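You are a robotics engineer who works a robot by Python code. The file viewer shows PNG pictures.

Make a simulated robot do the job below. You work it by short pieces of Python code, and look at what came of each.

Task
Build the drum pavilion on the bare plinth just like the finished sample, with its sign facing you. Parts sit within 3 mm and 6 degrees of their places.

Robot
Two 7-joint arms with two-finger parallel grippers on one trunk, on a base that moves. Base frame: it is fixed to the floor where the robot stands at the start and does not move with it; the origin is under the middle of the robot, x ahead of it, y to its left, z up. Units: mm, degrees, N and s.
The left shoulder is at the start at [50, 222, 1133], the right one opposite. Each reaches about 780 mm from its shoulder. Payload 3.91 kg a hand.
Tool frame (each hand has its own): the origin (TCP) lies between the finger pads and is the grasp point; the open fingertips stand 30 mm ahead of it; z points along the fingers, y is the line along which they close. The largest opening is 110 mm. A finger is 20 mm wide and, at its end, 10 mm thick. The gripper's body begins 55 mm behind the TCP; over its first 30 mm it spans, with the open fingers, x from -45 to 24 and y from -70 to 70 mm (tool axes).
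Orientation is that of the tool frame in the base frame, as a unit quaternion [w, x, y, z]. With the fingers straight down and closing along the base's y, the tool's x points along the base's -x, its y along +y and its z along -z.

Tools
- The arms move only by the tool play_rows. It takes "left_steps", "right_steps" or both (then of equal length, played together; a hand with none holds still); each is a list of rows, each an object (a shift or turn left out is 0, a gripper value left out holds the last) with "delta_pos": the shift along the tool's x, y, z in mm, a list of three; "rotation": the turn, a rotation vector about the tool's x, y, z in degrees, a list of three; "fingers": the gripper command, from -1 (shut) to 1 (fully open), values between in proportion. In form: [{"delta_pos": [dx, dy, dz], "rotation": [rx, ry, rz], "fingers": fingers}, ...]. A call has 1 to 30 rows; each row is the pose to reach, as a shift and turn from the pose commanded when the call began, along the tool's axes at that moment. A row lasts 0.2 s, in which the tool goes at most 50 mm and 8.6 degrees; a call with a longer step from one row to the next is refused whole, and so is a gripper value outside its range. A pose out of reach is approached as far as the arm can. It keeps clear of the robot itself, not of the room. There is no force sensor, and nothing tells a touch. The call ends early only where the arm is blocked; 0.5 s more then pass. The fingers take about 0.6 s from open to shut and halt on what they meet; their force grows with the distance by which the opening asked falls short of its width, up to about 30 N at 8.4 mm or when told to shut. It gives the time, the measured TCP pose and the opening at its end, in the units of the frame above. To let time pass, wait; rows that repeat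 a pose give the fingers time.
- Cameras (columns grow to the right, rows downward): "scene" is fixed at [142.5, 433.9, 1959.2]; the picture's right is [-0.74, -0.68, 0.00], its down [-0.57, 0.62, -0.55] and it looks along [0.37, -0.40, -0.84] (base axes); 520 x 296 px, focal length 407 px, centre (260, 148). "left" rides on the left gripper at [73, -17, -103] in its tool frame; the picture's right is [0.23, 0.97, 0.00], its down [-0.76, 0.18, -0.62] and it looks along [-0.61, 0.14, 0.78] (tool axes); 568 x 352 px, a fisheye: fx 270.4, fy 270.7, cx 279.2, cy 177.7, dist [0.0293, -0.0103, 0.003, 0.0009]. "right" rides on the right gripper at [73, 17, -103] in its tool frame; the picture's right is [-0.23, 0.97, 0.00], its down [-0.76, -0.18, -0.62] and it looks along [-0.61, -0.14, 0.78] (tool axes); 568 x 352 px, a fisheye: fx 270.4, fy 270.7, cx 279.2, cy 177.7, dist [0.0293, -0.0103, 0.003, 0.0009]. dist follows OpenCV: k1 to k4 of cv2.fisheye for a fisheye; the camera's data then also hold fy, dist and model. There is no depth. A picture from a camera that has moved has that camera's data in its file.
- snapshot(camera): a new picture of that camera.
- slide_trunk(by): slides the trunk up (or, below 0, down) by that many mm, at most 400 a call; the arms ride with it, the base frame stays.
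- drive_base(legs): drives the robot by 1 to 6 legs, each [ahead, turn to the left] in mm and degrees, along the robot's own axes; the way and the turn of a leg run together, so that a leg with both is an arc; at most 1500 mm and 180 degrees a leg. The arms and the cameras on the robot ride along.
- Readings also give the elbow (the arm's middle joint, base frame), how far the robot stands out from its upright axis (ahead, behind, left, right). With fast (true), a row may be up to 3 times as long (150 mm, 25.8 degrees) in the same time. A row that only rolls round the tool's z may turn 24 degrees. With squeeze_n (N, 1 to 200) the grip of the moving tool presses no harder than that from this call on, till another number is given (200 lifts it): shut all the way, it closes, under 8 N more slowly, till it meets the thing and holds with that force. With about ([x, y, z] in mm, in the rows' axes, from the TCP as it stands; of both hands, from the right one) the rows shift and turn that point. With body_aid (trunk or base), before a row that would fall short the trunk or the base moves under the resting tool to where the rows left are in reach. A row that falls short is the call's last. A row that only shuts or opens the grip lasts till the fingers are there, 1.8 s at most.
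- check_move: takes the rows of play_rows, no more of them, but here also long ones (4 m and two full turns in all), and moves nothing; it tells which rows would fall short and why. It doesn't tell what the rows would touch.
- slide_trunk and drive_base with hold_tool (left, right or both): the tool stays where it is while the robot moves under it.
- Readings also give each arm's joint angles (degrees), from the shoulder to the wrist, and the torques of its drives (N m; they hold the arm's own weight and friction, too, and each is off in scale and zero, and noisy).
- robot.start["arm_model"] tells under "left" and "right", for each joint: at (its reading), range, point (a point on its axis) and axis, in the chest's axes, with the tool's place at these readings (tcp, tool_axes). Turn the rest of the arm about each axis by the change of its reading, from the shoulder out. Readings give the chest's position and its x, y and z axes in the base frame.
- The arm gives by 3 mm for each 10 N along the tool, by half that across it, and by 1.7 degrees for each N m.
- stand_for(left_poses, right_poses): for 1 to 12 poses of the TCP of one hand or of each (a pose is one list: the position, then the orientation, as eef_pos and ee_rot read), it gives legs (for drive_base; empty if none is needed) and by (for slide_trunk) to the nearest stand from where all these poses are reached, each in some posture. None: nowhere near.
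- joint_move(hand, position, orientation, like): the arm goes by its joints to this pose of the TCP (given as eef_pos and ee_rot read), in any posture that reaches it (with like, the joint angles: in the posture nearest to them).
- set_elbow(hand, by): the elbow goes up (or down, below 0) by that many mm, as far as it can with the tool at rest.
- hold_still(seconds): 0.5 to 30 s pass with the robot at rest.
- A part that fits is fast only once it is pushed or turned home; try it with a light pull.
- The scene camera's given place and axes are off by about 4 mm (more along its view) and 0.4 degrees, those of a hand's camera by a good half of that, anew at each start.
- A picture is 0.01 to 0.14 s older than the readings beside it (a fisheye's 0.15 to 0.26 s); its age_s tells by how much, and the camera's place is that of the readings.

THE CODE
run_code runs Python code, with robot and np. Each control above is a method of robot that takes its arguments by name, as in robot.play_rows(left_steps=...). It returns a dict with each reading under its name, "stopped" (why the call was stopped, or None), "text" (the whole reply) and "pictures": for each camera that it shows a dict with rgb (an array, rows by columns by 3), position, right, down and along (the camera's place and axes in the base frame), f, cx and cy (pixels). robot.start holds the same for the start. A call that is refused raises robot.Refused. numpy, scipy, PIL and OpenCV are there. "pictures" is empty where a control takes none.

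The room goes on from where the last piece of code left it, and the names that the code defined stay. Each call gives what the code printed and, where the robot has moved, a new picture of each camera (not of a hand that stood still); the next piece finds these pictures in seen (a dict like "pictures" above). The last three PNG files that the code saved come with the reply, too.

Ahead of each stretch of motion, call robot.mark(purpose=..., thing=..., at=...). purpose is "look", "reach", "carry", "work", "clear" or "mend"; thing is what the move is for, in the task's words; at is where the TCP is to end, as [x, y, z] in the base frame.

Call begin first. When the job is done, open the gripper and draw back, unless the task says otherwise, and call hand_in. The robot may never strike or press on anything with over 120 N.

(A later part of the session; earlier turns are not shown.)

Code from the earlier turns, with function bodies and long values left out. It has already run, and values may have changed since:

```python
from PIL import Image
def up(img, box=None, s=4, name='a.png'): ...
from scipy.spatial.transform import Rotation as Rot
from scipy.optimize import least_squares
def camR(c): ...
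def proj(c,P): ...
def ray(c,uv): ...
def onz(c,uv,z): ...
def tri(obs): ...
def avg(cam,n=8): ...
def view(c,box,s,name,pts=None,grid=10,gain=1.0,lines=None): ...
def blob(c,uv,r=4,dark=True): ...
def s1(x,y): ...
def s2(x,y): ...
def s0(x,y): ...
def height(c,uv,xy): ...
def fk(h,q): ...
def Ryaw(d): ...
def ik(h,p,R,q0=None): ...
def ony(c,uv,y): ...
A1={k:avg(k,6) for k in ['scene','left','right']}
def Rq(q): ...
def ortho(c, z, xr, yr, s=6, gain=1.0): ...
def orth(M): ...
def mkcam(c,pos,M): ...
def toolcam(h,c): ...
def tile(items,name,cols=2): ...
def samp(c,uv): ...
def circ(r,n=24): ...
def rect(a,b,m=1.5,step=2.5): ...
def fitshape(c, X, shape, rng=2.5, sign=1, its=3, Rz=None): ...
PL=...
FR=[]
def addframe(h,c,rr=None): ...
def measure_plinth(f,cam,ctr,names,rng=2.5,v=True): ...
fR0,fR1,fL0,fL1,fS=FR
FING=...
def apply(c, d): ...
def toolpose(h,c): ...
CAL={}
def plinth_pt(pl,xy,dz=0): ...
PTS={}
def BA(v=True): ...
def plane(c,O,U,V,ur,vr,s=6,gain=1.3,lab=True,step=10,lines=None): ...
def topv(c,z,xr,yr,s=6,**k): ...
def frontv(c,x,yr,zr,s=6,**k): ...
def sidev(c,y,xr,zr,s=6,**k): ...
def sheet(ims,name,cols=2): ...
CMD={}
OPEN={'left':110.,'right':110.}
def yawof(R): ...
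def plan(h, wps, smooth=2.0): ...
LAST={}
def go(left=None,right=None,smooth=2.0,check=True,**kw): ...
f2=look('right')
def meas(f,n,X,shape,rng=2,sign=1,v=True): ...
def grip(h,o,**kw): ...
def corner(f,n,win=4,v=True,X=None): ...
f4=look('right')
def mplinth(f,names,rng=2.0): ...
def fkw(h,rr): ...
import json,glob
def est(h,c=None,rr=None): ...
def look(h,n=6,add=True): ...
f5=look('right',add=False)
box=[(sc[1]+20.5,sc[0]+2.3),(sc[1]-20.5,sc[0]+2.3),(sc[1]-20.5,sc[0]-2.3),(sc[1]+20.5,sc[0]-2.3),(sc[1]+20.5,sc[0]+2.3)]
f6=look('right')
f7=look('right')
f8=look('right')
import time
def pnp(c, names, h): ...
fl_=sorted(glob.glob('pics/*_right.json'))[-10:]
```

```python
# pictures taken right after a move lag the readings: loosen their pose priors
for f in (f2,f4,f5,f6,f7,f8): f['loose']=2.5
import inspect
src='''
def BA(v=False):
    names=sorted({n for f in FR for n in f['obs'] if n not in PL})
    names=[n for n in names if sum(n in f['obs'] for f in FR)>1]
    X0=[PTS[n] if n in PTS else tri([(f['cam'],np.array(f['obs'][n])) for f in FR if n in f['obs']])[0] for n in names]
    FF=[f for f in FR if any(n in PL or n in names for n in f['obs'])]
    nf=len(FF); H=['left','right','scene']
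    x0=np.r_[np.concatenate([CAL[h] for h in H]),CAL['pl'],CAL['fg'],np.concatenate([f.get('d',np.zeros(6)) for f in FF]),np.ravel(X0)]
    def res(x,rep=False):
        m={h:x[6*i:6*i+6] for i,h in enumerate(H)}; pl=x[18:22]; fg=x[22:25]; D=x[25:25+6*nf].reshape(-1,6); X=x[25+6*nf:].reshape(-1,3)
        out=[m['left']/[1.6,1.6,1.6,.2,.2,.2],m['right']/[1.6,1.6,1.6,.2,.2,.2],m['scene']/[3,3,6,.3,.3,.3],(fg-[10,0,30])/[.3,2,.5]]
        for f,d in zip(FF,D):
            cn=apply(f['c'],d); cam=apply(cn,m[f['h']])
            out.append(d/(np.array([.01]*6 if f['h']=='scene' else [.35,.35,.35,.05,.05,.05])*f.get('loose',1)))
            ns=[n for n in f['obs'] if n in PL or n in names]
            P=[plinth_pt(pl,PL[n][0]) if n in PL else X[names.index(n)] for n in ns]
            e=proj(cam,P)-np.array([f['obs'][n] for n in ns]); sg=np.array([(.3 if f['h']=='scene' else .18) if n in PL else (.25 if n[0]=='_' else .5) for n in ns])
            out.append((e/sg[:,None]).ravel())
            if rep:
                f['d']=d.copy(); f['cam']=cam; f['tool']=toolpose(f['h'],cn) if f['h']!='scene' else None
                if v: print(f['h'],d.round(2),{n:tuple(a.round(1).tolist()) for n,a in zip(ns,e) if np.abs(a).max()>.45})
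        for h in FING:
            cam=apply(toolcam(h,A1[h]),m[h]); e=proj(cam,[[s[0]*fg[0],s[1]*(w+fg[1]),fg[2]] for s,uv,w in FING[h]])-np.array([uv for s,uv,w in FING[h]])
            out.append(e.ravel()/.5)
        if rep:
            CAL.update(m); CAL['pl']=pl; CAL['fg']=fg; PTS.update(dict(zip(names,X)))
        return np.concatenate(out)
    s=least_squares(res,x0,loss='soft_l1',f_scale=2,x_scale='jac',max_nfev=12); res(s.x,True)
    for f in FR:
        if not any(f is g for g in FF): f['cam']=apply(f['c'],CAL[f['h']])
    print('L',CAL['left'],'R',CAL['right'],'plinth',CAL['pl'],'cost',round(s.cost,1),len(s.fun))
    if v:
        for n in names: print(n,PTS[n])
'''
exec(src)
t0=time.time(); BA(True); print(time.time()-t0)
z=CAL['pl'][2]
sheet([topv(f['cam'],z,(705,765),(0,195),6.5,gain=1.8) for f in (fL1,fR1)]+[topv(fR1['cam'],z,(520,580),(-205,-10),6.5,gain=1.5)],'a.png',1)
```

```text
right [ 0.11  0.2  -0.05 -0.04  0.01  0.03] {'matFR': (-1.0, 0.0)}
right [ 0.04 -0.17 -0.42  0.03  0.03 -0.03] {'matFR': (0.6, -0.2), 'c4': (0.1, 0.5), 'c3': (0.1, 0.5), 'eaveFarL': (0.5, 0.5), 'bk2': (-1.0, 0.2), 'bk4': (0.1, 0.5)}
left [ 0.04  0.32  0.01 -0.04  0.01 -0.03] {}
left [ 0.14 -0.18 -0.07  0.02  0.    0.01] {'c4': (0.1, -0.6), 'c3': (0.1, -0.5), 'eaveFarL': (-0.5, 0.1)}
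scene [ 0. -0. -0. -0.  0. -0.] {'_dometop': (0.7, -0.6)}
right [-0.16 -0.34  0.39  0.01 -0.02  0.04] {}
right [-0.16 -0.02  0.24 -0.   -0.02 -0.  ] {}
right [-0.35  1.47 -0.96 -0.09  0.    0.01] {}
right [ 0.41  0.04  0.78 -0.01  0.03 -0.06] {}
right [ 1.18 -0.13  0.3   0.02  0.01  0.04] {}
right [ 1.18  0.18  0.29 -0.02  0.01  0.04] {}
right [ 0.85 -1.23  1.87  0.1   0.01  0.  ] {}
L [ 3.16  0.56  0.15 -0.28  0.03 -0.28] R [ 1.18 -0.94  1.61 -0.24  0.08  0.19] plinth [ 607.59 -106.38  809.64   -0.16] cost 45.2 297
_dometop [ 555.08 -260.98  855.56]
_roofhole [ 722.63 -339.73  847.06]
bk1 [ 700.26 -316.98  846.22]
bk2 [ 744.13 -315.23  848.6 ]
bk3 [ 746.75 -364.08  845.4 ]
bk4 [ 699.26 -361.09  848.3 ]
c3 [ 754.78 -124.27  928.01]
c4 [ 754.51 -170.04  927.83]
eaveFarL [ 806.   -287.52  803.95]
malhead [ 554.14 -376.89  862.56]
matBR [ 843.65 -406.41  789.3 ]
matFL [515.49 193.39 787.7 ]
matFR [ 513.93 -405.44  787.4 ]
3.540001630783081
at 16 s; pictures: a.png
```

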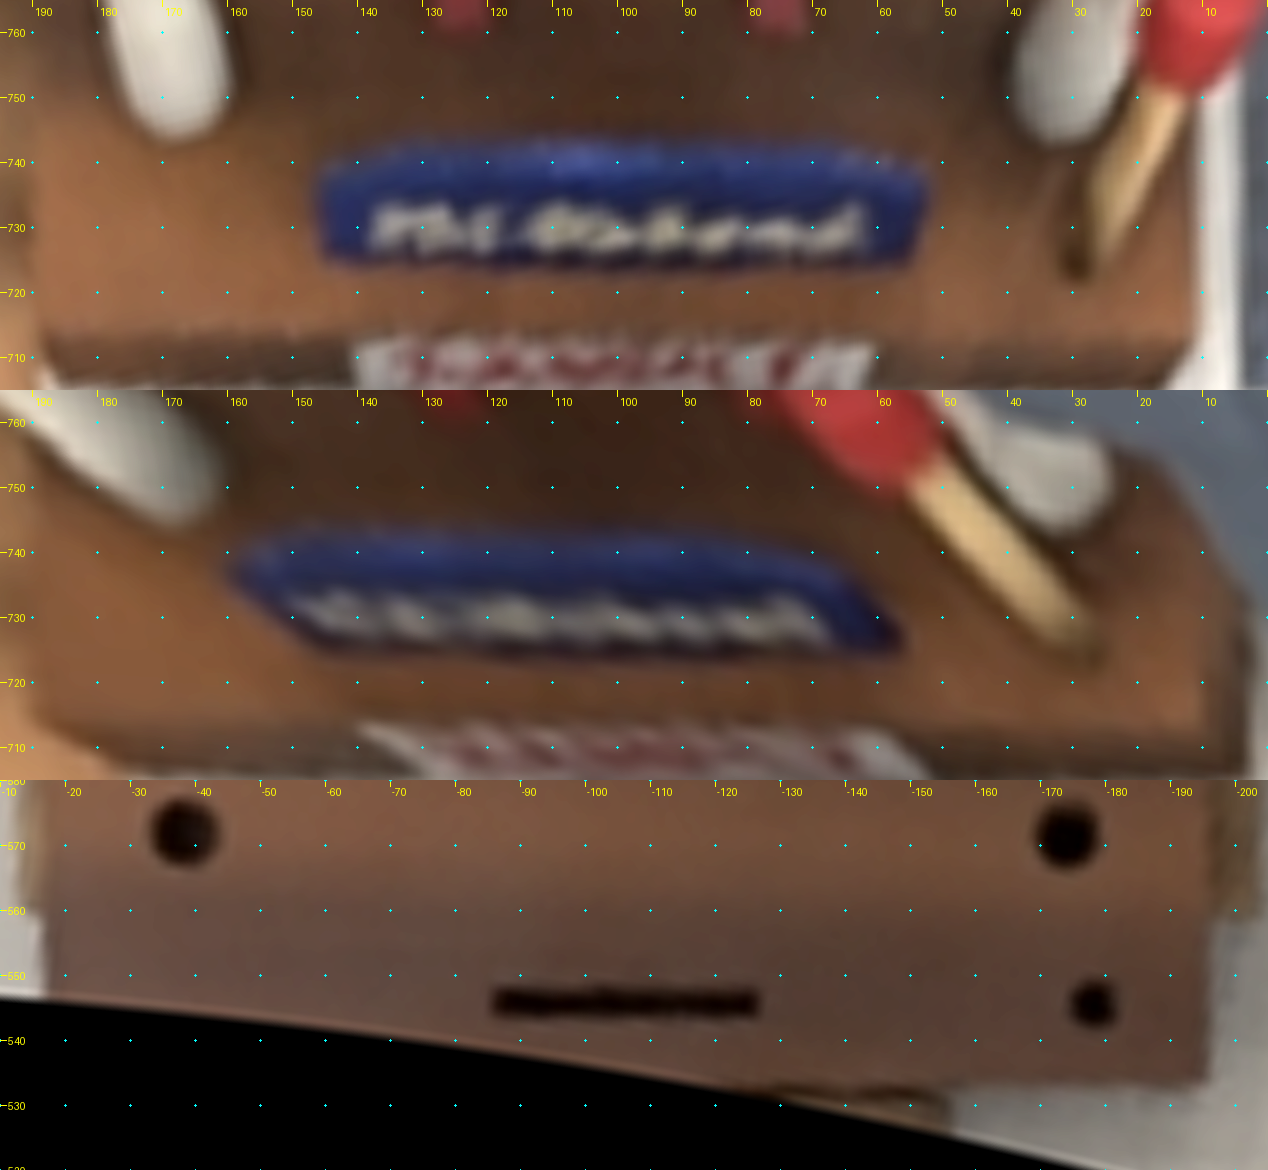

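```python
def go(left=None,right=None,smooth=2.0,check=True,dwell=0,**kw):
    pl={h:plan(h,w,smooth) for h,w in (('left',left),('right',right)) if w}
    n=max(len(v[0]) for v in pl.values())+dwell; args={h+'_steps':v[0]+[v[0][-1]]*(n-len(v[0])) for h,v in pl.items()}
    if check:
        t=robot.check_move(**args)['text']
        if 'every row is in reach' not in t: print(t); raise RuntimeError('not moved')
    rr=robot.play_rows(**args,**kw); LAST['r']=rr
    for h,v in pl.items():
        CMD[h]=v[1]; OPEN[h]=v[2]
        print(h,'rows',n,'t',rr['time_s'],'pos',rr[h+'_eef_pos'],'err',(np.array(rr[h+'_eef_pos'])-CMD[h][0]).round(1),'rot',yawof(Rq(rr[h+'_ee_rot'])).round(2),'open',rr[h+'_opening'],'q',rr[h+'_joint angles'],'tq',rr[h+'_joint torques'],'stopped',rr['stopped'])
    if rr['stopped']: print(rr['text']); raise RuntimeError('stopped')
    return rr
go(right=[((545.0,-105.9,844.8),None,None,4)],smooth=1)
robot.mark(purpose='clear',thing='sign',at=[554,-377,925])
grip('right',16)
go(right=[((545.0,-105.9,875),None,None,18),((547,-130,930),None,None,40),((554,-376.5,935),-90,30,45),((554,-376.5,922),None,None,20)],dwell=1)
f9=look('right'); fs=look('scene',add=False)
view(f9['c'],(180,0,400,230),5,'r.png',gain=1.3,grid=10)
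view(fs['c'],(235,130,315,200),12,'s.png',gain=1.4)
```

```text
right rows 3 t 16.5 pos [544.3, -106.7, 846.5] err [-0.7 -0.8  1.7] rot [ -0.13   0.25 -90.  ] open 2.9 q [78.5, 38.4, -97.3, 125.0, -105.5, 83.4, -2.1] tq [9.12, -0.12, 3.76, -0.08, -0.39, -0.1, 0.06] stopped None
right grip t 17.1 pos [545.1, -106.6, 843.1] err [ 0.1 -0.7 -1.7] open 15.9 None
right rows 13 t 20.0 pos [555.0, -376.9, 921.5] err [ 1.  -0.4 -0.5] rot [ -0.13  -0.   -90.  ] open 29.5 q [85.1, 88.4, -87.7, 122.0, -91.5, 88.0, -56.3] tq [5.4, 0.64, 4.47, 0.09, -0.1, -0.07, 0.1] stopped None
right tool [ 554.59 -376.81  921.78] [ -0.12   0.02 -90.02] minus cmd [ 0.59 -0.31 -0.22] torq [5.4, 0.64, 4.47, 0.09, -0.1, -0.07, 0.1]
at 20 s; pictures: scene, right, r.png, s.png
```

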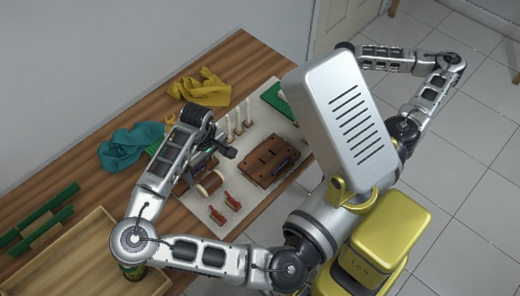

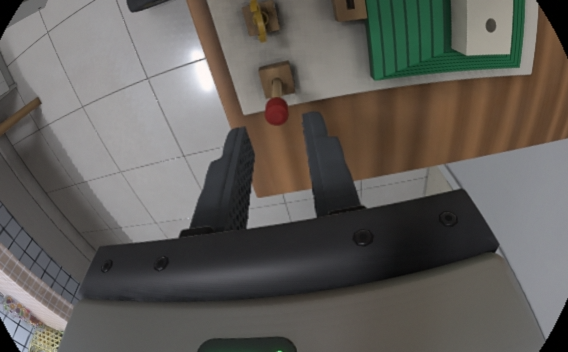

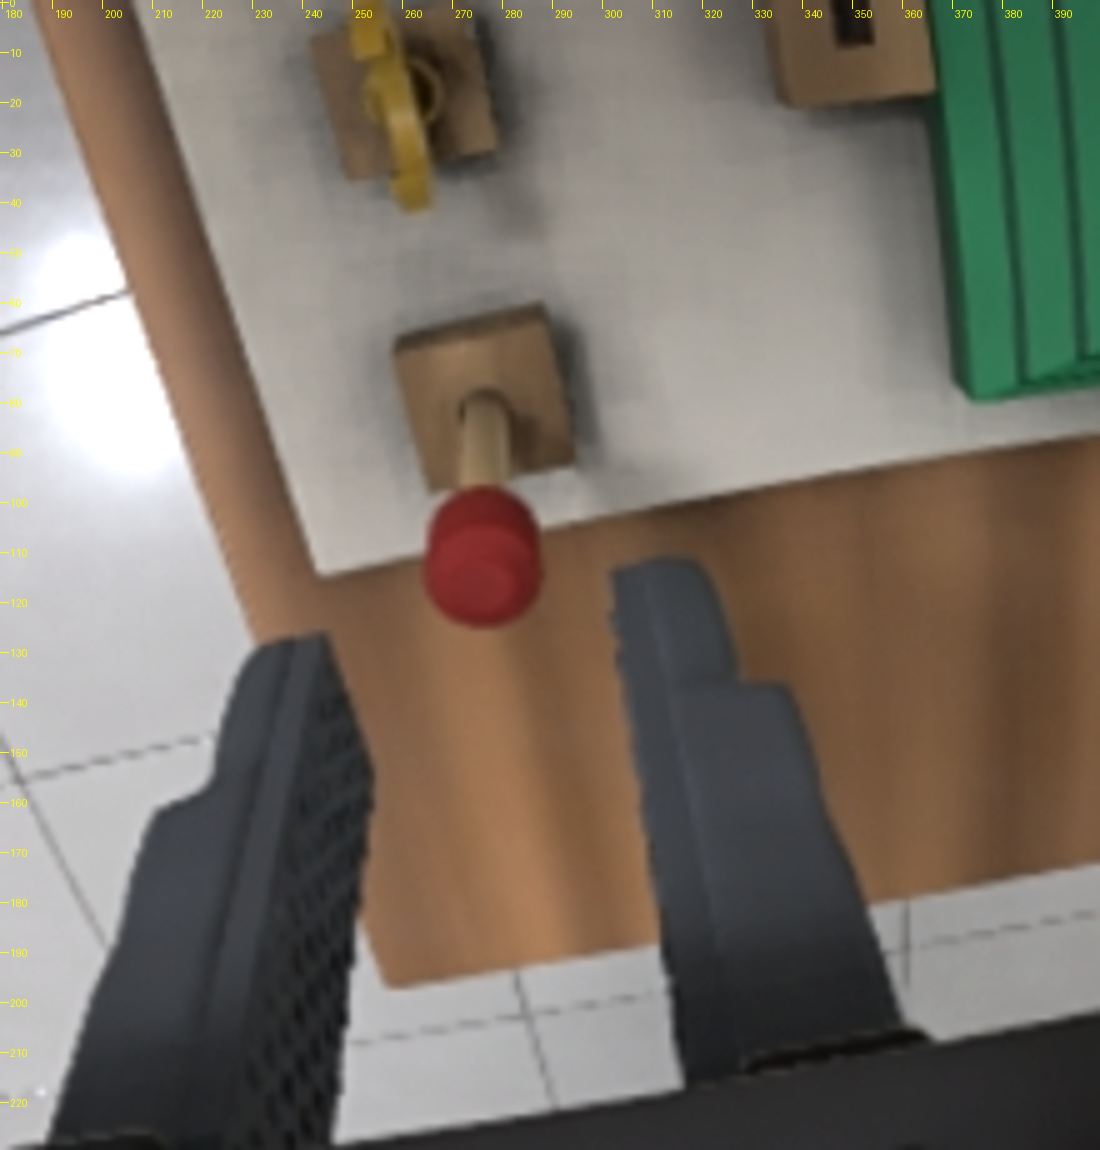

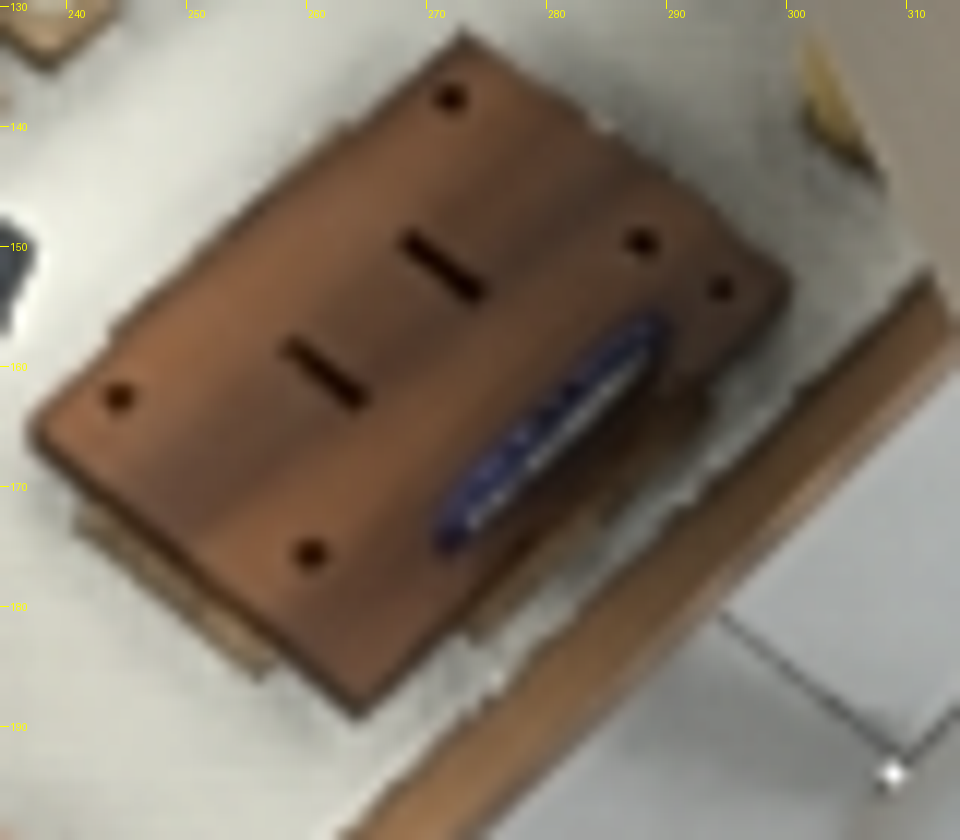

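```python
src2=src.replace("x0=np.r_[","G=sorted({f.get('g',0) for f in FF if any(n in PL for n in f['obs'])}-{0}); ng=len(G)\n    x0=np.r_[").replace("np.ravel(X0)]","np.ravel(X0),np.ravel([PG.get(g,np.zeros(3)) for g in G])]")
src2=src2.replace("X=x[25+6*nf:].reshape(-1,3)","X=x[25+6*nf:].reshape(-1,3); GX=X[len(names):]")
src2=src2.replace("        for f,d in zip(FF,D):\n","        out.append((GX/[1.5,1.5,.7]).ravel())\n        for f,d in zip(FF,D):\n            plg=pl if f.get('g',0) not in G else pl+np.insert(GX[G.index(f['g'])],2,0)\n")
src2=src2.replace("plinth_pt(pl,PL[n][0])","plinth_pt(plg,PL[n][0])").replace("PTS.update(dict(zip(names,X)))","PTS.update(dict(zip(names,X))); PG.update(dict(zip(G,GX)))").replace("'cost'","'now',plnow(),'cost'")
PG={}; GNOW=[1]
def plnow(g=None):
    g=GNOW[0] if g is None else g
    while g>0 and g not in PG: g-=1
    return CAL['pl']+(np.insert(PG[g],2,0) if g>0 else 0)
exec(src2)
for f in (f6,f7,f8): f['g']=1
f6['loose']=f7['loose']=1.5
def mplinth(f,names,rng=2.0):
    f.setdefault('g',GNOW[0]); pl=plnow(f['g']); Rz=Rot.from_euler('z',pl[3],degrees=True).as_matrix()
    for n in names:
        X0=plinth_pt(pl,PL[n][0]); X,g,e=fitshape(f['cam'],X0,PL[n][1],rng=rng,its=4,Rz=Rz); f['obs'][n]=proj(f['cam'],X)[0]
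        print(f['h'],n,(X-X0).round(2)[:2],round(g,2),round(e,2),end=' | ')
    print()
fs['g']=1; FR.append(fs); mplinth(fs,['FL','FR','BL','BR','sL','sR','mal'],3.5)
meas(f9,'_roofhole',PTS['_roofhole'],circ(5),2); corner(f9,'matFR'); corner(f9,'matBR')
BA(True)
sheet([topv(f['cam'],803,(530,715),(30,190),4,gain=1.3) for f in (fL0,fL1)]+[sidev(f['cam'],y,(525,625),(785,865),6,gain=1.6) for f,y in ((fR0,152),(fR1,152))],'a.png',2)
```

```text
scene FL [-0.97 -0.2 ] -1.02 0.16 | scene FR [-0.92 -0.82] -1.05 0.21 | scene BL [-1.06 -0.23] -1.07 0.23 | scene BR [-1.03 -0.54] -0.8 0.22 | scene sL [-0.99 -0.44] -0.84 0.37 | scene sR [-1.41 -0.27] -0.82 0.32 | scene mal [-1.27 -0.25] -0.3 0.31 | 
right _roofhole [ 722.62 -339.14  847.06] 0.39 0.07
matFR [243.09 114.67] [243.45 114.66]
matBR [530.9   74.11] [530.64  73.7 ]
right [ 0.12  0.21 -0.04 -0.04  0.01  0.03] {'matFR': (-1.1, 0.0)}
right [ 0.01 -0.15 -0.38  0.03  0.03 -0.03] {'matFR': (0.5, -0.1), 'c4': (0.1, 0.5), 'c3': (0.1, 0.5), 'eaveFarL': (0.4, 0.5), 'bk2': (-1.0, 0.2), 'bk4': (0.1, 0.5)}
left [ 0.06  0.32  0.02 -0.04  0.01 -0.03] {}
left [ 0.08 -0.14 -0.06  0.01 -0.01  0.01] {'c4': (0.1, -0.6), 'c3': (0.1, -0.5), 'eaveFarL': (-0.5, 0.1)}
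scene [ 0. -0. -0.  0.  0. -0.] {'_dometop': (0.8, -0.7)}
right [-0.04 -0.43  0.3   0.02 -0.02  0.03] {}
right [-0.12 -0.09  0.21 -0.   -0.02 -0.01] {}
right [-0.09  1.36 -1.12 -0.08  0.    0.02] {}
right [ 0.68 -0.07  0.62  0.01  0.03 -0.04] {}
right [ 0.18 -0.14  0.21  0.01 -0.    0.  ] {}
right [ 0.17  0.19  0.2  -0.02 -0.    0.01] {}
right [-0.1  -1.28  1.81  0.08 -0.01 -0.03] {}
right [ 0.07  0.08 -0.04 -0.    0.01  0.01] {}
scene [-0.  0.  0. -0. -0.  0.] {}
L [ 3.19  0.44  0.4  -0.33  0.01 -0.27] R [ 1.1  -0.98  1.86 -0.25  0.1   0.22] plinth [ 607.85 -106.4   809.53   -0.2 ] now [ 606.5  -106.21  809.53   -0.13] cost 43.8 332
_dometop [ 555.24 -260.97  855.44]
_roofhole [ 722.42 -339.37  847.35]
bk1 [ 700.27 -316.9   846.23]
bk2 [ 744.15 -315.21  848.55]
bk3 [ 746.76 -364.05  845.33]
bk4 [ 699.29 -361.01  848.25]
c3 [ 754.92 -124.39  927.95]
c4 [ 754.62 -170.14  927.78]
eaveFarL [ 806.15 -287.62  803.74]
malhead [ 554.29 -376.87  862.3 ]
matBR [ 843.48 -406.31  789.32]
matFL [515.82 193.44 787.63]
matFR [ 514.21 -405.84  786.79]
at 20 s; pictures: a.png
```

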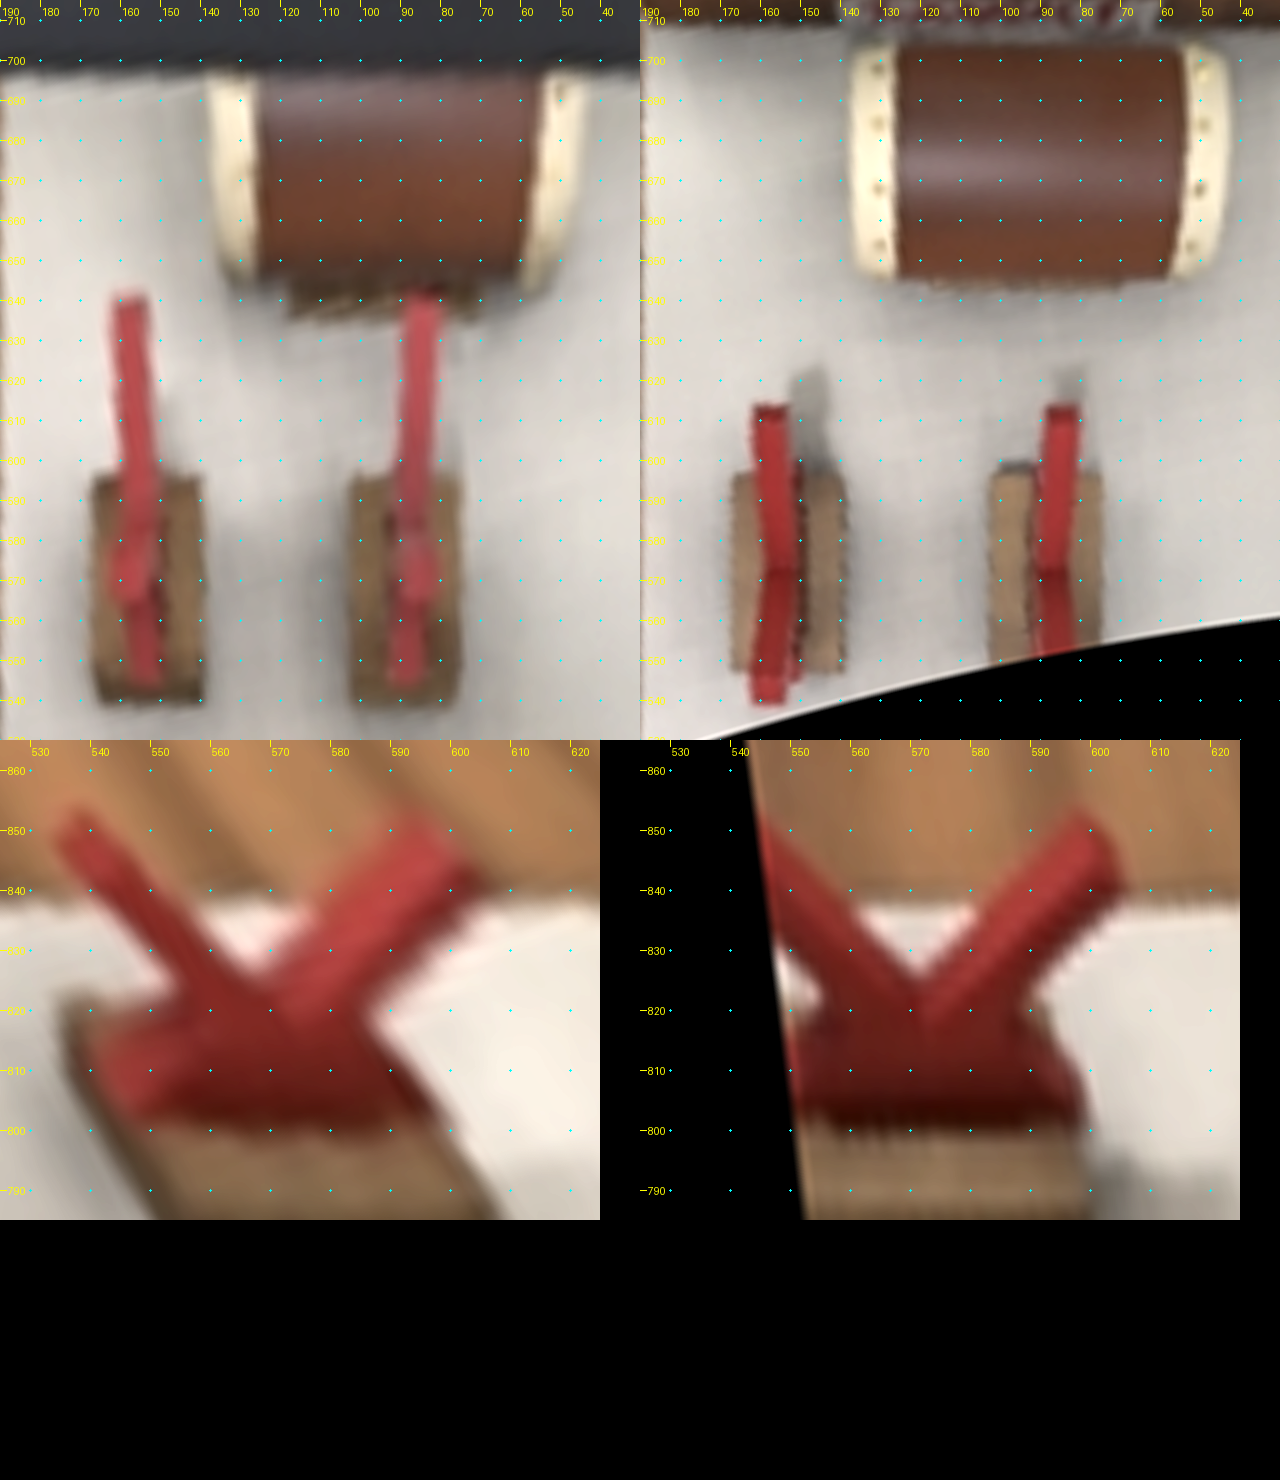

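```python
robot.mark(purpose='reach',thing='trestle (drum stand)',at=[572,88.7,837])
go(left=[((572,88.7,915),0,26,40),((572,88.7,878),None,None,20)],dwell=1)
g1=look('left')
view(g1['c'],(120,0,440,230),4,'l.png',gain=1.2,grid=20)
sheet([topv(g1['cam'],z,(535,625),(60,180),7,gain=1.3) for z in (803.5,820)],'a.png',1)
```

```text
left rows 9 t 21.8 pos [572.8, 88.0, 877.4] err [ 0.8 -0.7 -0.6] rot [ 0.   -0.34  0.11] open 25.7 q [95.9, 32.1, -108.8, 119.6, -93.8, 73.8, -92.6] tq [12.02, 0.17, 5.17, 0.76, 0.03, -0.09, 0.0] stopped None
left tool [572.89  88.25 876.89] [-0.07 -0.32  0.08] minus cmd [ 0.89 -0.45 -1.11] torq [12.02, 0.17, 5.17, 0.76, 0.03, -0.09, 0.0]
at 22 s; pictures: scene, left, l.png, a.png
```

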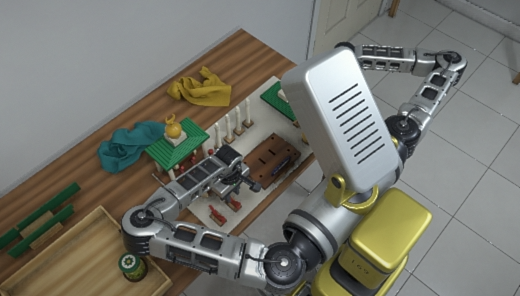

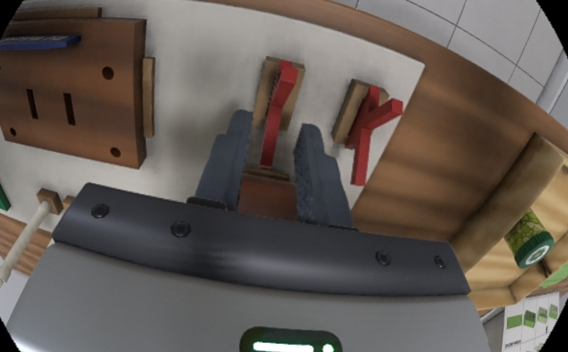

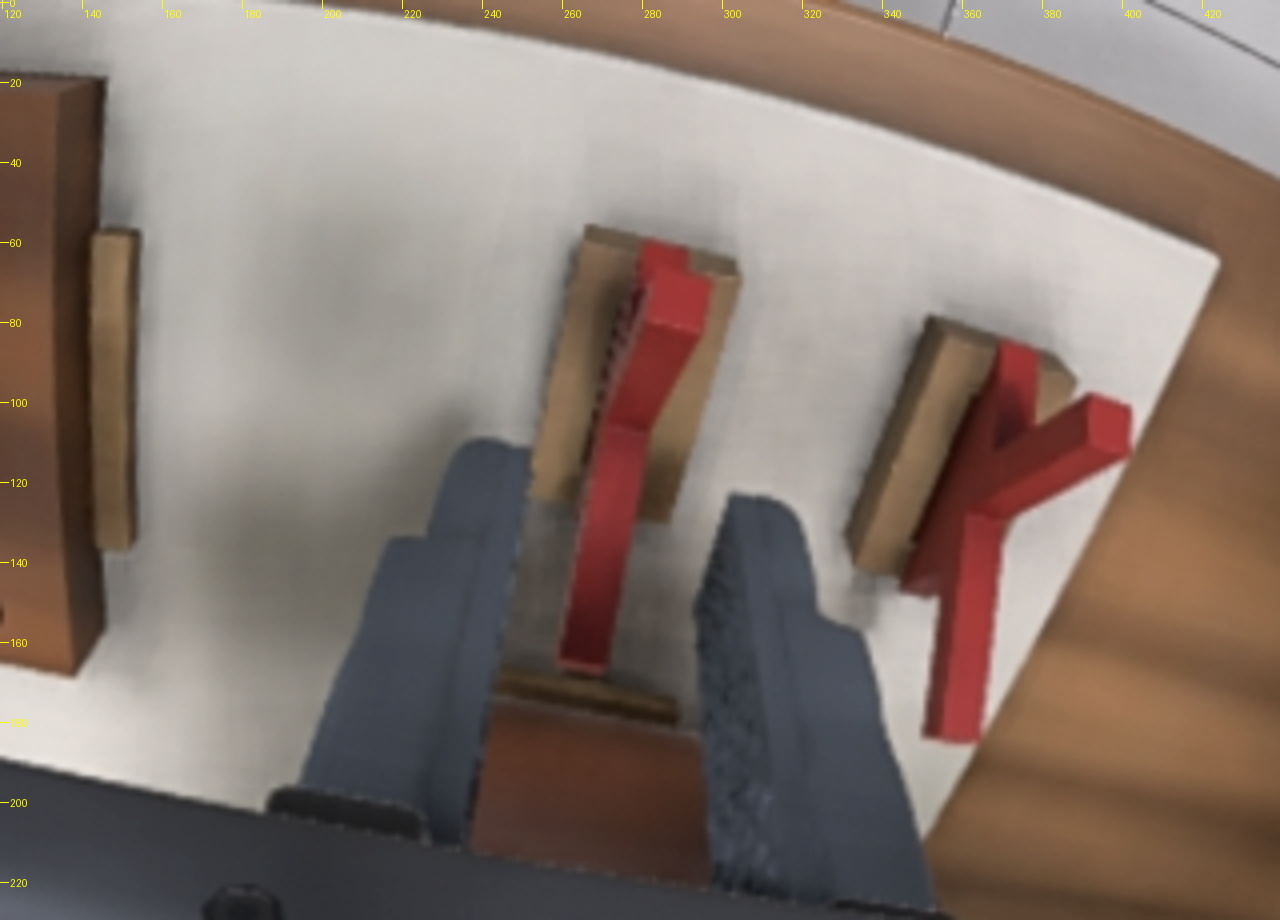

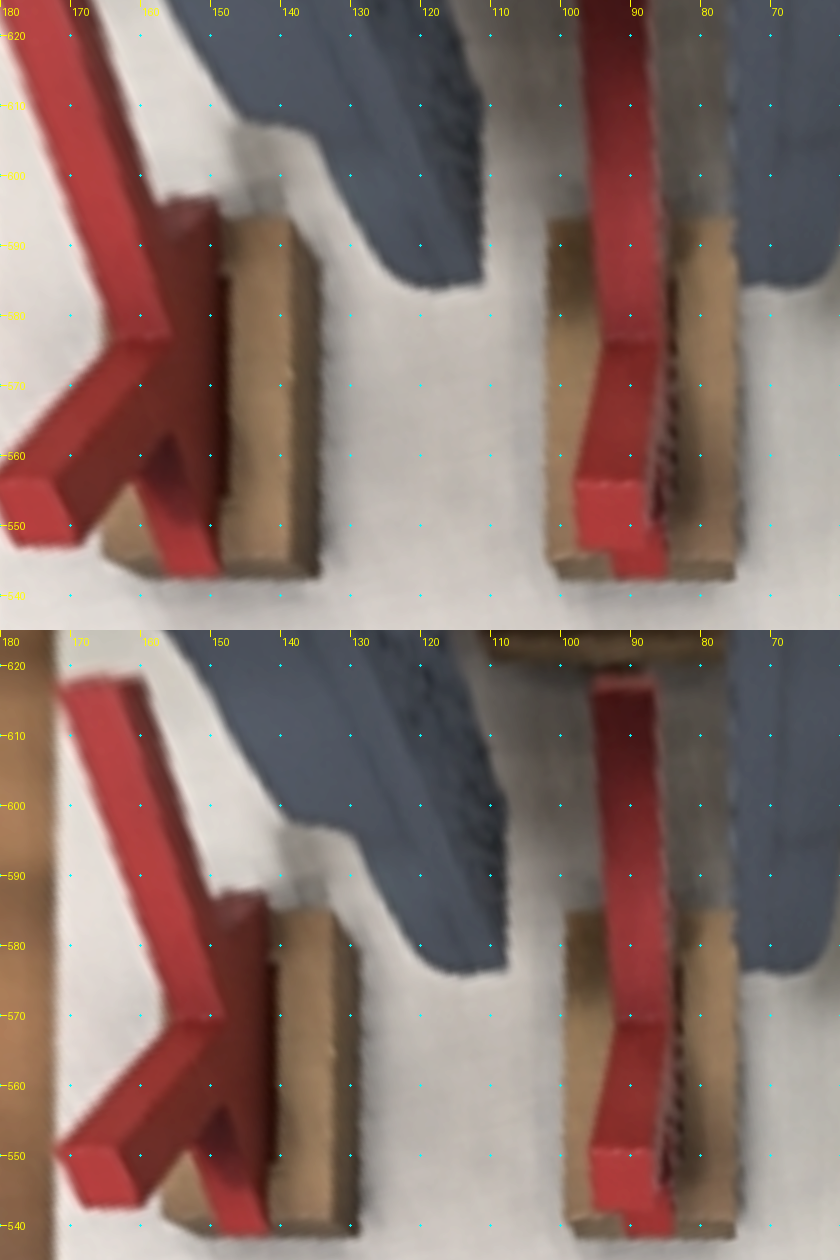

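```python
mplinth(g1,['FL','BL','BR','sL','sR'],3); corner(g1,'matFL')
view(g1['c'],(245,45,415,195),7,'l.png',gain=1.3,grid=10)
view(fL1['c'],(225,0,325,65),12,'l2.png',gain=1.3,grid=10)
view(fL0['c'],(205,130,285,205),13,'l3.png',gain=1.3,grid=10)
BA(); print(g1['d'],g1['tool'][0])
```

```text
left FL [-1.53  2.31] 0.11 0.05 | left BL [-3.14  2.14] 0.1 0.1 | left BR [-3.26  5.32] -0.22 0.17 | left sL [-2.32  3.28] -0.21 0.2 | left sR [-2.34  4.4 ] -0.23 0.24 | 
matFL [426.67  64.33] [424.68  64.48]
L [ 3.23  0.65  0.14 -0.28  0.01 -0.29] R [ 1.21 -1.04  2.45 -0.22  0.06  0.19] plinth [ 607.88 -106.69  808.53   -0.19] now [ 606.35 -106.36  808.53   -0.14] cost 60.1 350
[-0.15  1.04 -1.27 -0.03 -0.06 -0.06] [573.02  87.98 878.57]
at 22 s; pictures: l.png, l2.png, l3.png
```

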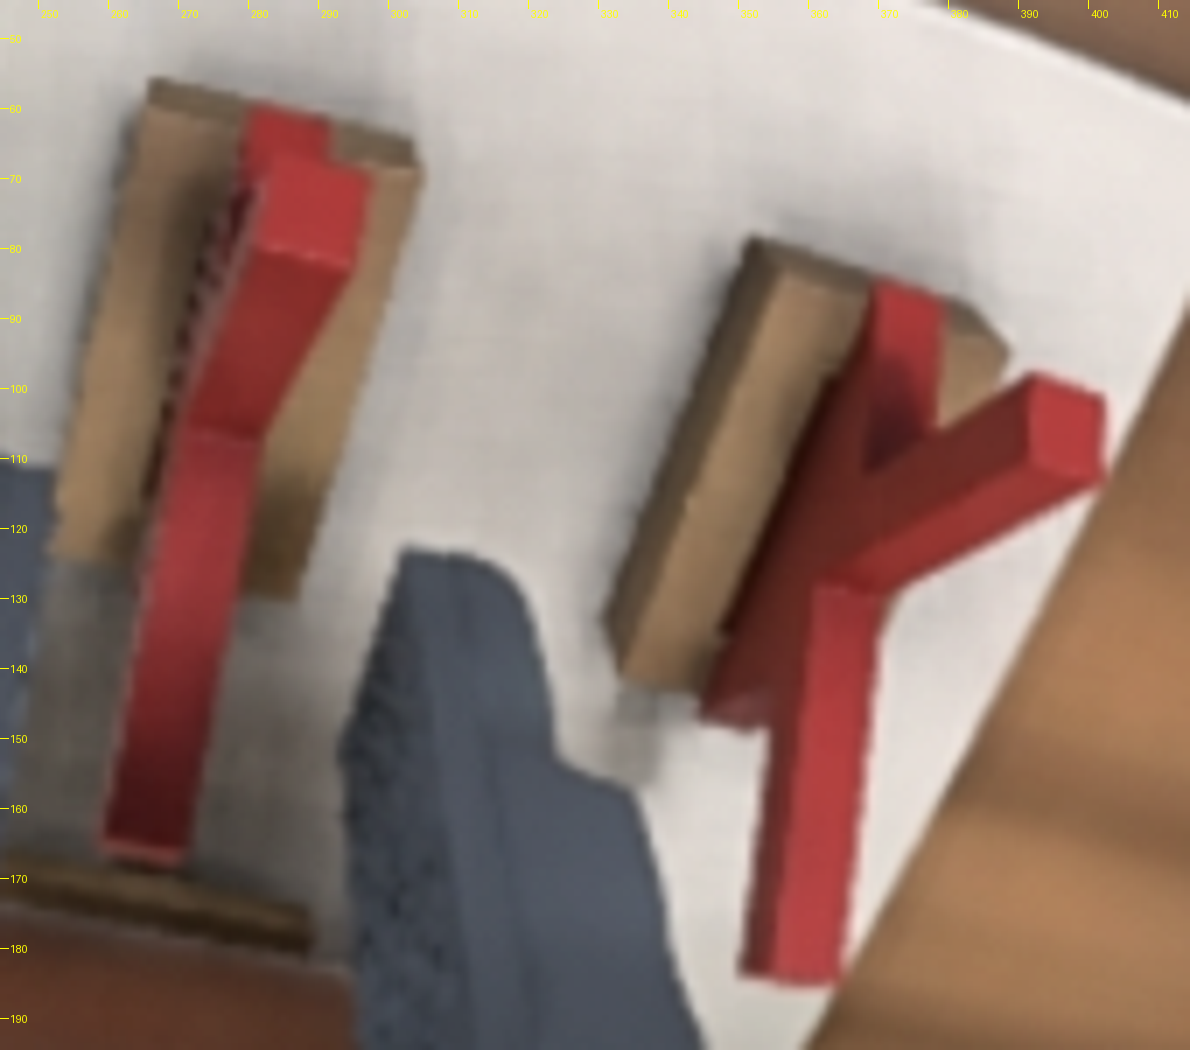

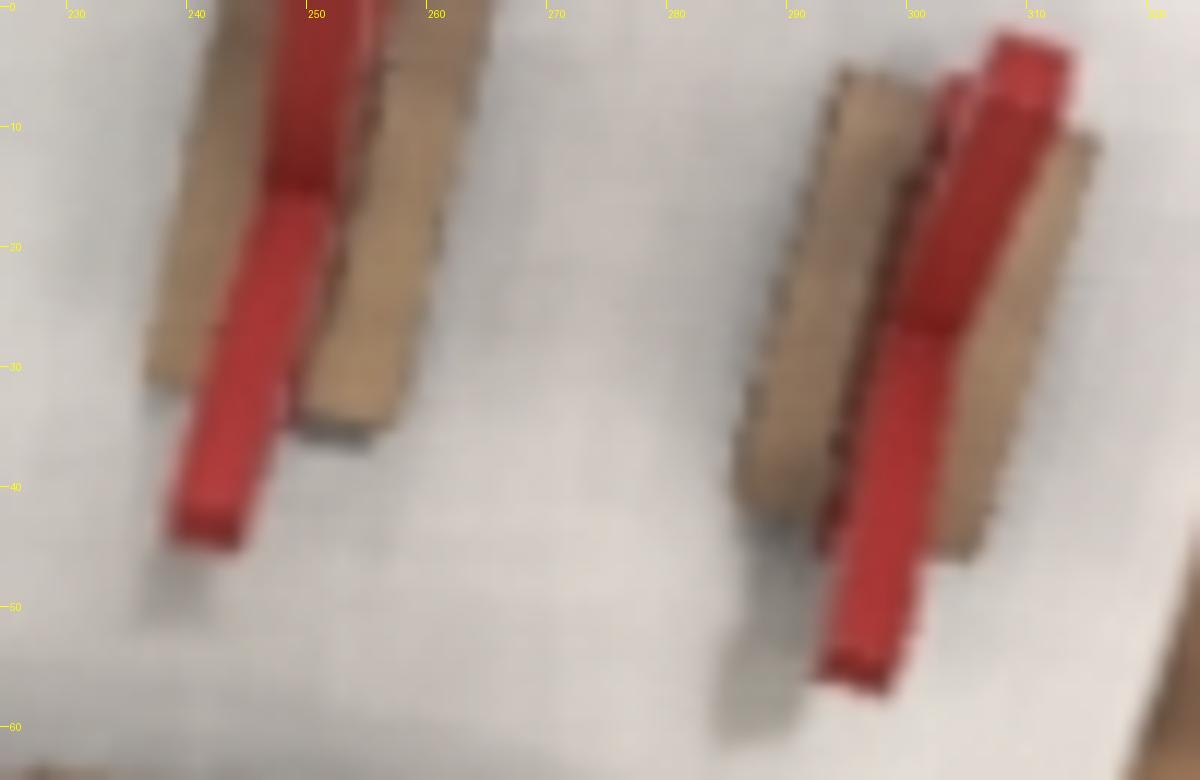

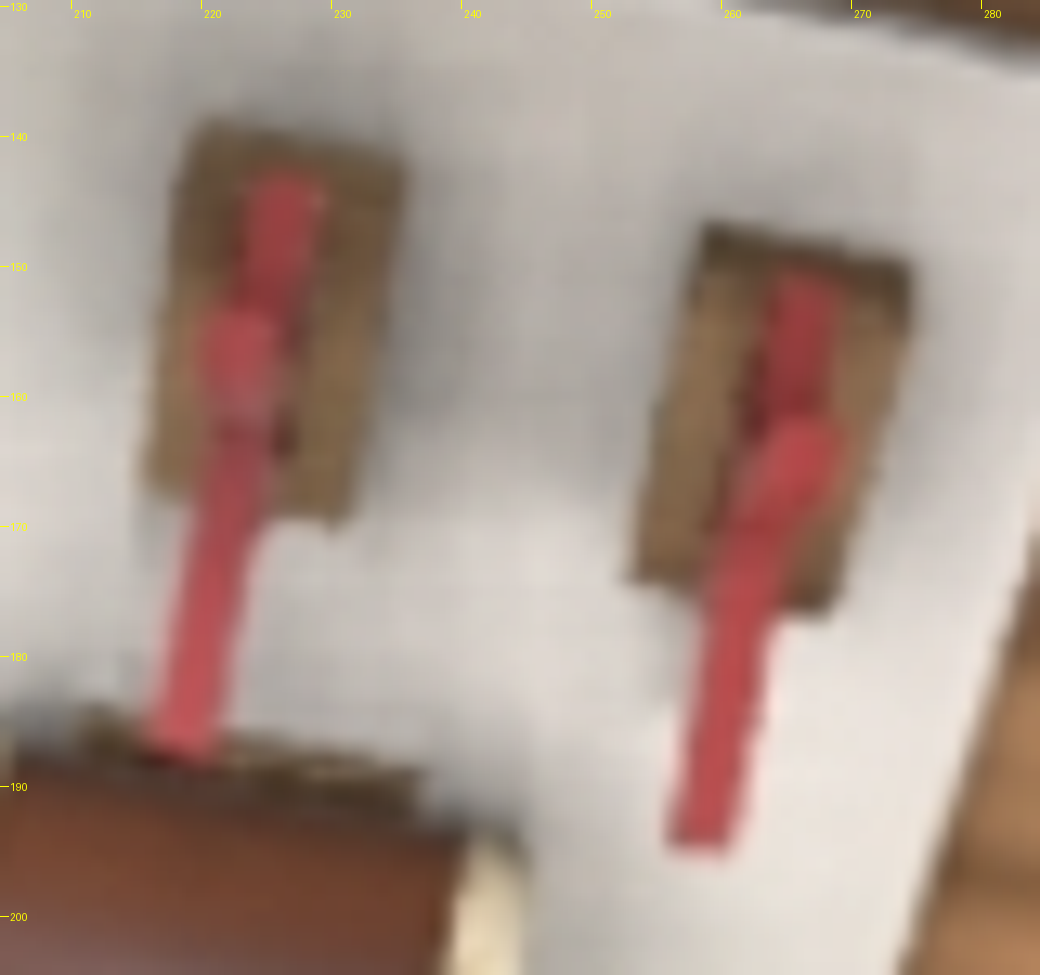

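```python
g1['obs'].update(h1FR=(251.4,124.2),h1FL=(287.2,130.4),h1NL=(305.3,68.6),h2FR=(333.1,142),h2NR=(355.3,83.2),h2NL=(388.7,95),t1V=(276.6,106.8),t2V=(366.2,128.2),t2nt=(396.8,111.3))
fL1['obs'].update(h1FR=(236.4,31.4),h1FL=(257.2,35.2),h2FR=(285.2,42),h2NR=(294.5,5),h2NL=(316.3,10.7),t1V=(249.4,15.4),t2V=(301.7,26.9),t2nt=(309.8,8.2))
fL0['obs'].update(h1FR=(215.3,167.5),h1FL=(231.2,170.3),h2FR=(252.5,174.2))
PL0={k:v for k,v in PL.items()}
res_=[]
for sc_ in (0.99,1.0,1.005,1.01,1.015):
    for k in PL: PL[k]=(tuple(np.array(PL0[k][0])*sc_),PL0[k][1])
    print(sc_); BA(); print('   g1',g1['d'],'L1',fL1['d'],'fg',CAL['fg'])
```

```text
0.99
L [ 2.9   0.79 -0.23 -0.24  0.06 -0.34] R [ 0.95 -1.09  1.93 -0.26  0.15  0.17] plinth [ 606.96 -106.25  810.84   -0.12] now [ 605.67 -105.23  810.84   -0.06] cost 88.1 388
   g1 [-0.41  1.48 -1.64 -0.03 -0.06 -0.06] L1 [-0.21 -0.58  0.06  0.05 -0.    0.03] fg [ 9.79  1.49 29.88]
1.0
L [ 3.24  0.81 -0.36 -0.28  0.02 -0.31] R [ 1.13 -0.89  1.95 -0.23  0.09  0.18] plinth [ 607.72 -106.54  809.12   -0.16] now [ 606.39 -106.24  809.12   -0.11] cost 63.2 388
   g1 [-0.13  1.25 -1.18 -0.03 -0.06 -0.06] L1 [ 0.21 -0.27  0.15  0.01  0.03  0.04] fg [ 9.78  1.47 29.71]
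1.005
L [ 3.39  0.63  0.25 -0.28 -0.01 -0.27] R [ 1.35 -0.99  2.65 -0.19  0.02  0.2 ] plinth [ 608.26 -106.88  807.39   -0.22] now [ 606.81 -106.93  807.39   -0.18] cost 69.9 388
   g1 [-0.08  0.96 -0.94 -0.03 -0.07 -0.05] L1 [ 0.37 -0.13  0.23 -0.01  0.04  0.04] fg [ 9.75  1.26 29.84]
1.01
L [ 3.56  0.56  0.37 -0.3  -0.04 -0.25] R [ 1.46 -0.97  2.84 -0.17 -0.02  0.21] plinth [ 608.66 -107.07  806.31   -0.25] now [ 607.18 -107.49  806.31   -0.21] cost 89.2 388
   g1 [ 0.04  0.81 -0.73 -0.03 -0.06 -0.05] L1 [ 0.61 -0.01  0.29 -0.03  0.05  0.04] fg [ 9.74  1.18 29.84]
1.015
L [ 3.73  0.5   0.48 -0.32 -0.08 -0.23] R [ 1.57 -0.93  2.99 -0.16 -0.06  0.22] plinth [ 609.04 -107.23  805.3    -0.28] now [ 607.53 -108.03  805.3    -0.25] cost 118.6 388
   g1 [ 0.17  0.69 -0.56 -0.03 -0.06 -0.04] L1 [ 0.91  0.1   0.34 -0.05  0.06  0.03] fg [ 9.73  1.12 29.83]
at 22 s; pictures: none, as the robot has not moved
```

```python
PL.update(PL0); BA()
def pnp(c,names,h):
    f=dict(h=h,c=c,obs={},cam=apply(c,CAL[h])); pl=plnow()
    for n in names:
        X,g,e=fitshape(f['cam'],plinth_pt(pl,PL[n][0]),PL[n][1],rng=2.5,its=4); f['obs'][n]=proj(f['cam'],X)[0]
    P=[plinth_pt(pl,PL[n][0]) for n in names]; uv=np.array([f['obs'][n] for n in names])
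    s=least_squares(lambda d:(proj(mkcam(f['cam'],f['cam']['position']+d,camR(f['cam'])),P)-uv).ravel(),np.zeros(3))
    return toolpose(h,c)[0]+s.x, round(np.abs(s.fun).max(),2)
for p in sorted(glob.glob('pics/*_left.json'))[-7:]:
    j=json.load(open(p)); c=dict(j); c['rgb']=np.array(Image.open(p.replace('.json','.png')).convert('RGB')); c['position']=np.array(j['position']); print(p,j.get('age_s'),toolpose('left',c)[0],pnp(c,['FL','BL','sL','sR'],'left'))
print(fkw('left',LAST['r'])[0],LAST['r']['text'])
```

```text
L [ 3.2   0.52  0.73 -0.26  0.   -0.27] R [ 1.35 -1.21  3.07 -0.19  0.02  0.2 ] plinth [ 607.98 -106.84  807.77   -0.21] now [ 606.5  -106.55  807.77   -0.17] cost 63.5 388
pics/144_left.json 0.212 [573.27  88.76 875.53] (array([575.01,  86.02, 875.53]), np.float64(1.72))
pics/145_left.json 0.212 [573.27  88.76 875.53] (array([575.4 ,  85.68, 875.01]), np.float64(1.97))
pics/146_left.json 0.212 [573.27  88.76 875.53] (array([574.9 ,  86.14, 875.73]), np.float64(1.66))
pics/147_left.json 0.212 [573.27  88.76 875.53] (array([575.1 ,  85.98, 875.49]), np.float64(1.74))
pics/148_left.json 0.212 [573.27  88.76 875.53] (array([575.07,  85.93, 875.4 ]), np.float64(1.78))
pics/149_left.json 0.212 [573.27  88.76 875.53] (array([575.37,  85.74, 875.08]), np.float64(1.95))
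pics/150_left.json 0.212 [573.27  88.76 875.53] (array([575.3 ,  85.75, 875.09]), np.float64(1.91))
[572.6   88.   877.73] time_s: 21.8
left_eef_pos: [572.8, 88.0, 877.4]
left_ee_rot: [0.003, -0.001, 1.0, 0.0]
left_opening: 25.7
left_joint angles: [95.9, 32.1, -108.8, 119.6, -93.8, 73.8, -92.6]
left_joint torques: [12.02, 0.17, 5.17, 0.76, 0.03, -0.09, 0.0]
left_elbow: [538.2, 367.0, 1148.5]
right_eef_pos: [555.0, -376.6, 921.6]
right_ee_rot: [0.0, 0.708, 0.706, -0.001]
right_opening: 29.5
right_joint angles: [84.8, 88.3, -88.0, 122.1, -91.9, 87.4, -56.2]
right_joint torques: [5.84, 1.08, 4.63, -0.15, -0.01, -0.01, 0.03]
right_elbow: [304.5, -519.9, 1127.5]
left joints allow a turn about the tool's z of: [80.0, -260.0]
trunk travel left (down, up): [-370.0, 113.0]
robot x, y, heading: [226.4, 3.2, -0.2]
stands out: [391.0, 293.0, 429.0, 580.0]
chest position: [226.1, -0.3, 1128.0]
chest axes: [[1.0, -0.0014, 0.0], [0.0014, 1.0, 0.0], [0.0, 0.0, 1.0]]
at 22 s; pictures: none, as the robot has not moved
```

```python
FING['right']+=[((1,-1),(244.8,125.8),14.75),((-1,-1),(254.4,154),14.75),((1,1),(301.8,113.7),14.75),((1,-1),(248.7,125.1),12.15),((-1,-1),(258,153.3),12.15)]
FING['left']+=[((1,1),(301.9,122.6),12.85),((-1,1),(292.6,151.3),12.85),((1,-1),(251.7,111.3),12.85)]
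g1['loose']=2
src3=src2.replace("s=least_squares(res,x0,loss='soft_l1',f_scale=2,x_scale='jac',max_nfev=12); res(s.x,True)",
"""x=x0.copy()
    for it in range(6):
        r0=res(x); J=np.array([(res(x+1e-4*e)-r0)/1e-4 for e in np.eye(len(x))]).T if it%2==0 else J
        w=1/np.sqrt(np.sqrt(1+(r0/2.5)**2)); dx=np.linalg.lstsq(J*w[:,None],-r0*w,rcond=None)[0]; x+=dx
        if np.abs(dx).max()<.02: break
    r0=res(x,True); CAL['sd']=np.sqrt(np.diag(np.linalg.pinv(J.T@J)))[:25]""").replace("round(s.cost,1),len(s.fun)","round((r0**2).sum(),1),len(r0)").replace("[.35,.35,.35,.05,.05,.05]","[.45,.45,.45,.06,.06,.06]")
exec(src3)
t0=time.time(); BA(True); print(time.time()-t0,CAL['fg'],CAL['sd'],g1['tool'][0])
for h in FING:
    cam=apply(toolcam(h,A1[h]),CAL[h]); fg=CAL['fg']; print((proj(cam,[[s[0]*fg[0],s[1]*(w+fg[1]),fg[2]] for s,uv,w in FING[h]])-np.array([uv for s,uv,w in FING[h]])).round(1).tolist())
```

```text
right [ 0.17  0.15 -0.08 -0.03  0.    0.03] {'matFR': (-1.2, 0.0)}
right [ 0.   -0.26 -0.47  0.03  0.03 -0.03] {'matFR': (0.5, -0.2), 'c4': (0.1, 0.6), 'c3': (0.1, 0.5), 'eaveFarL': (0.4, 0.5), 'bk2': (-1.0, 0.2), 'bk4': (0.1, 0.5)}
left [ 0.09  0.33  0.04 -0.04  0.01 -0.02] {}
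left [ 0.08 -0.24 -0.    0.01  0.01  0.01] {'c4': (0.1, -0.6), 'c3': (0.1, -0.5), 't2nt': (0.5, -0.4)}
scene [ 0. -0. -0.  0.  0. -0.] {'matBR': (-0.1, 0.5), '_dometop': (0.7, -0.7)}
right [ 0.07 -0.57  0.3   0.01 -0.03  0.04] {}
right [-0.11 -0.25  0.29  0.   -0.02 -0.  ] {}
right [-0.07  1.21 -1.08 -0.07  0.01  0.  ] {}
right [ 0.72 -0.28  0.73  0.01  0.04 -0.06] {}
right [ 0.35 -0.21  0.4   0.01 -0.    0.01] {}
right [ 0.33  0.12  0.38 -0.02 -0.    0.01] {}
right [ 0.04 -1.39  2.05  0.08  0.01 -0.02] {}
right [ 0.08  0.1  -0.04 -0.    0.01  0.01] {}
scene [-0.  0.  0. -0. -0. -0.] {}
left [-0.35  1.41 -2.1  -0.04 -0.08 -0.08] {}
L [ 3.41  0.76  0.78 -0.22 -0.01 -0.27] R [ 1.08 -0.91  2.42 -0.21  0.07  0.2 ] plinth [ 607.79 -106.6   808.78   -0.18] now [ 606.52 -106.63  808.78   -0.15] cost 120.3 404
_dometop [ 555.17 -261.19  854.94]
_roofhole [ 722.44 -339.7   846.67]
bk1 [ 700.2  -317.09  845.75]
bk2 [ 744.09 -315.42  848.  ]
bk3 [ 746.73 -364.3   844.71]
bk4 [ 699.24 -361.25  847.65]
c3 [ 755.14 -124.52  927.17]
c4 [ 754.82 -170.31  927.05]
eaveFarL [ 806.24 -287.91  802.94]
h1FL [596.17 102.33 801.35]
h1FR [596.4   74.85 802.53]
h2FR [597.02 139.85 801.41]
h2NL [547.08 167.21 801.27]
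h2NR [546.53 139.23 801.29]
malhead [ 554.25 -377.16  861.74]
matBR [ 843.56 -406.69  788.47]
matFL [517.   193.99 785.33]
matFR [ 514.04 -406.04  786.41]
t1V [570.7   88.49 819.6 ]
t2V [570.86 153.28 818.01]
t2nt [543.8  154.26 844.17]
2.97406268119812 [ 9.68  1.12 29.8 ] [0.23 0.39 0.58 0.1  0.07 0.06 0.22 0.35 0.54 0.07 0.07 0.06 2.66 2.63 2.81 0.11 0.11 0.13 0.3  0.3  0.65 0.08 0.08 0.12 0.46] [572.88  87.71 879.46]
[[0.0, 0.1], [-0.0, -0.7], [-0.6, -0.0], [-0.4, -0.2], [0.2, -0.0], [0.4, -0.1], [0.2, 0.6]]
[[0.1, -0.4], [-0.0, -0.0], [-0.1, -0.1], [0.2, 0.3], [-0.6, 0.1], [-0.3, 0.6], [-0.1, -0.2], [0.0, -0.2], [0.4, 0.4]]
at 22 s; pictures: none, as the robot has not moved
```

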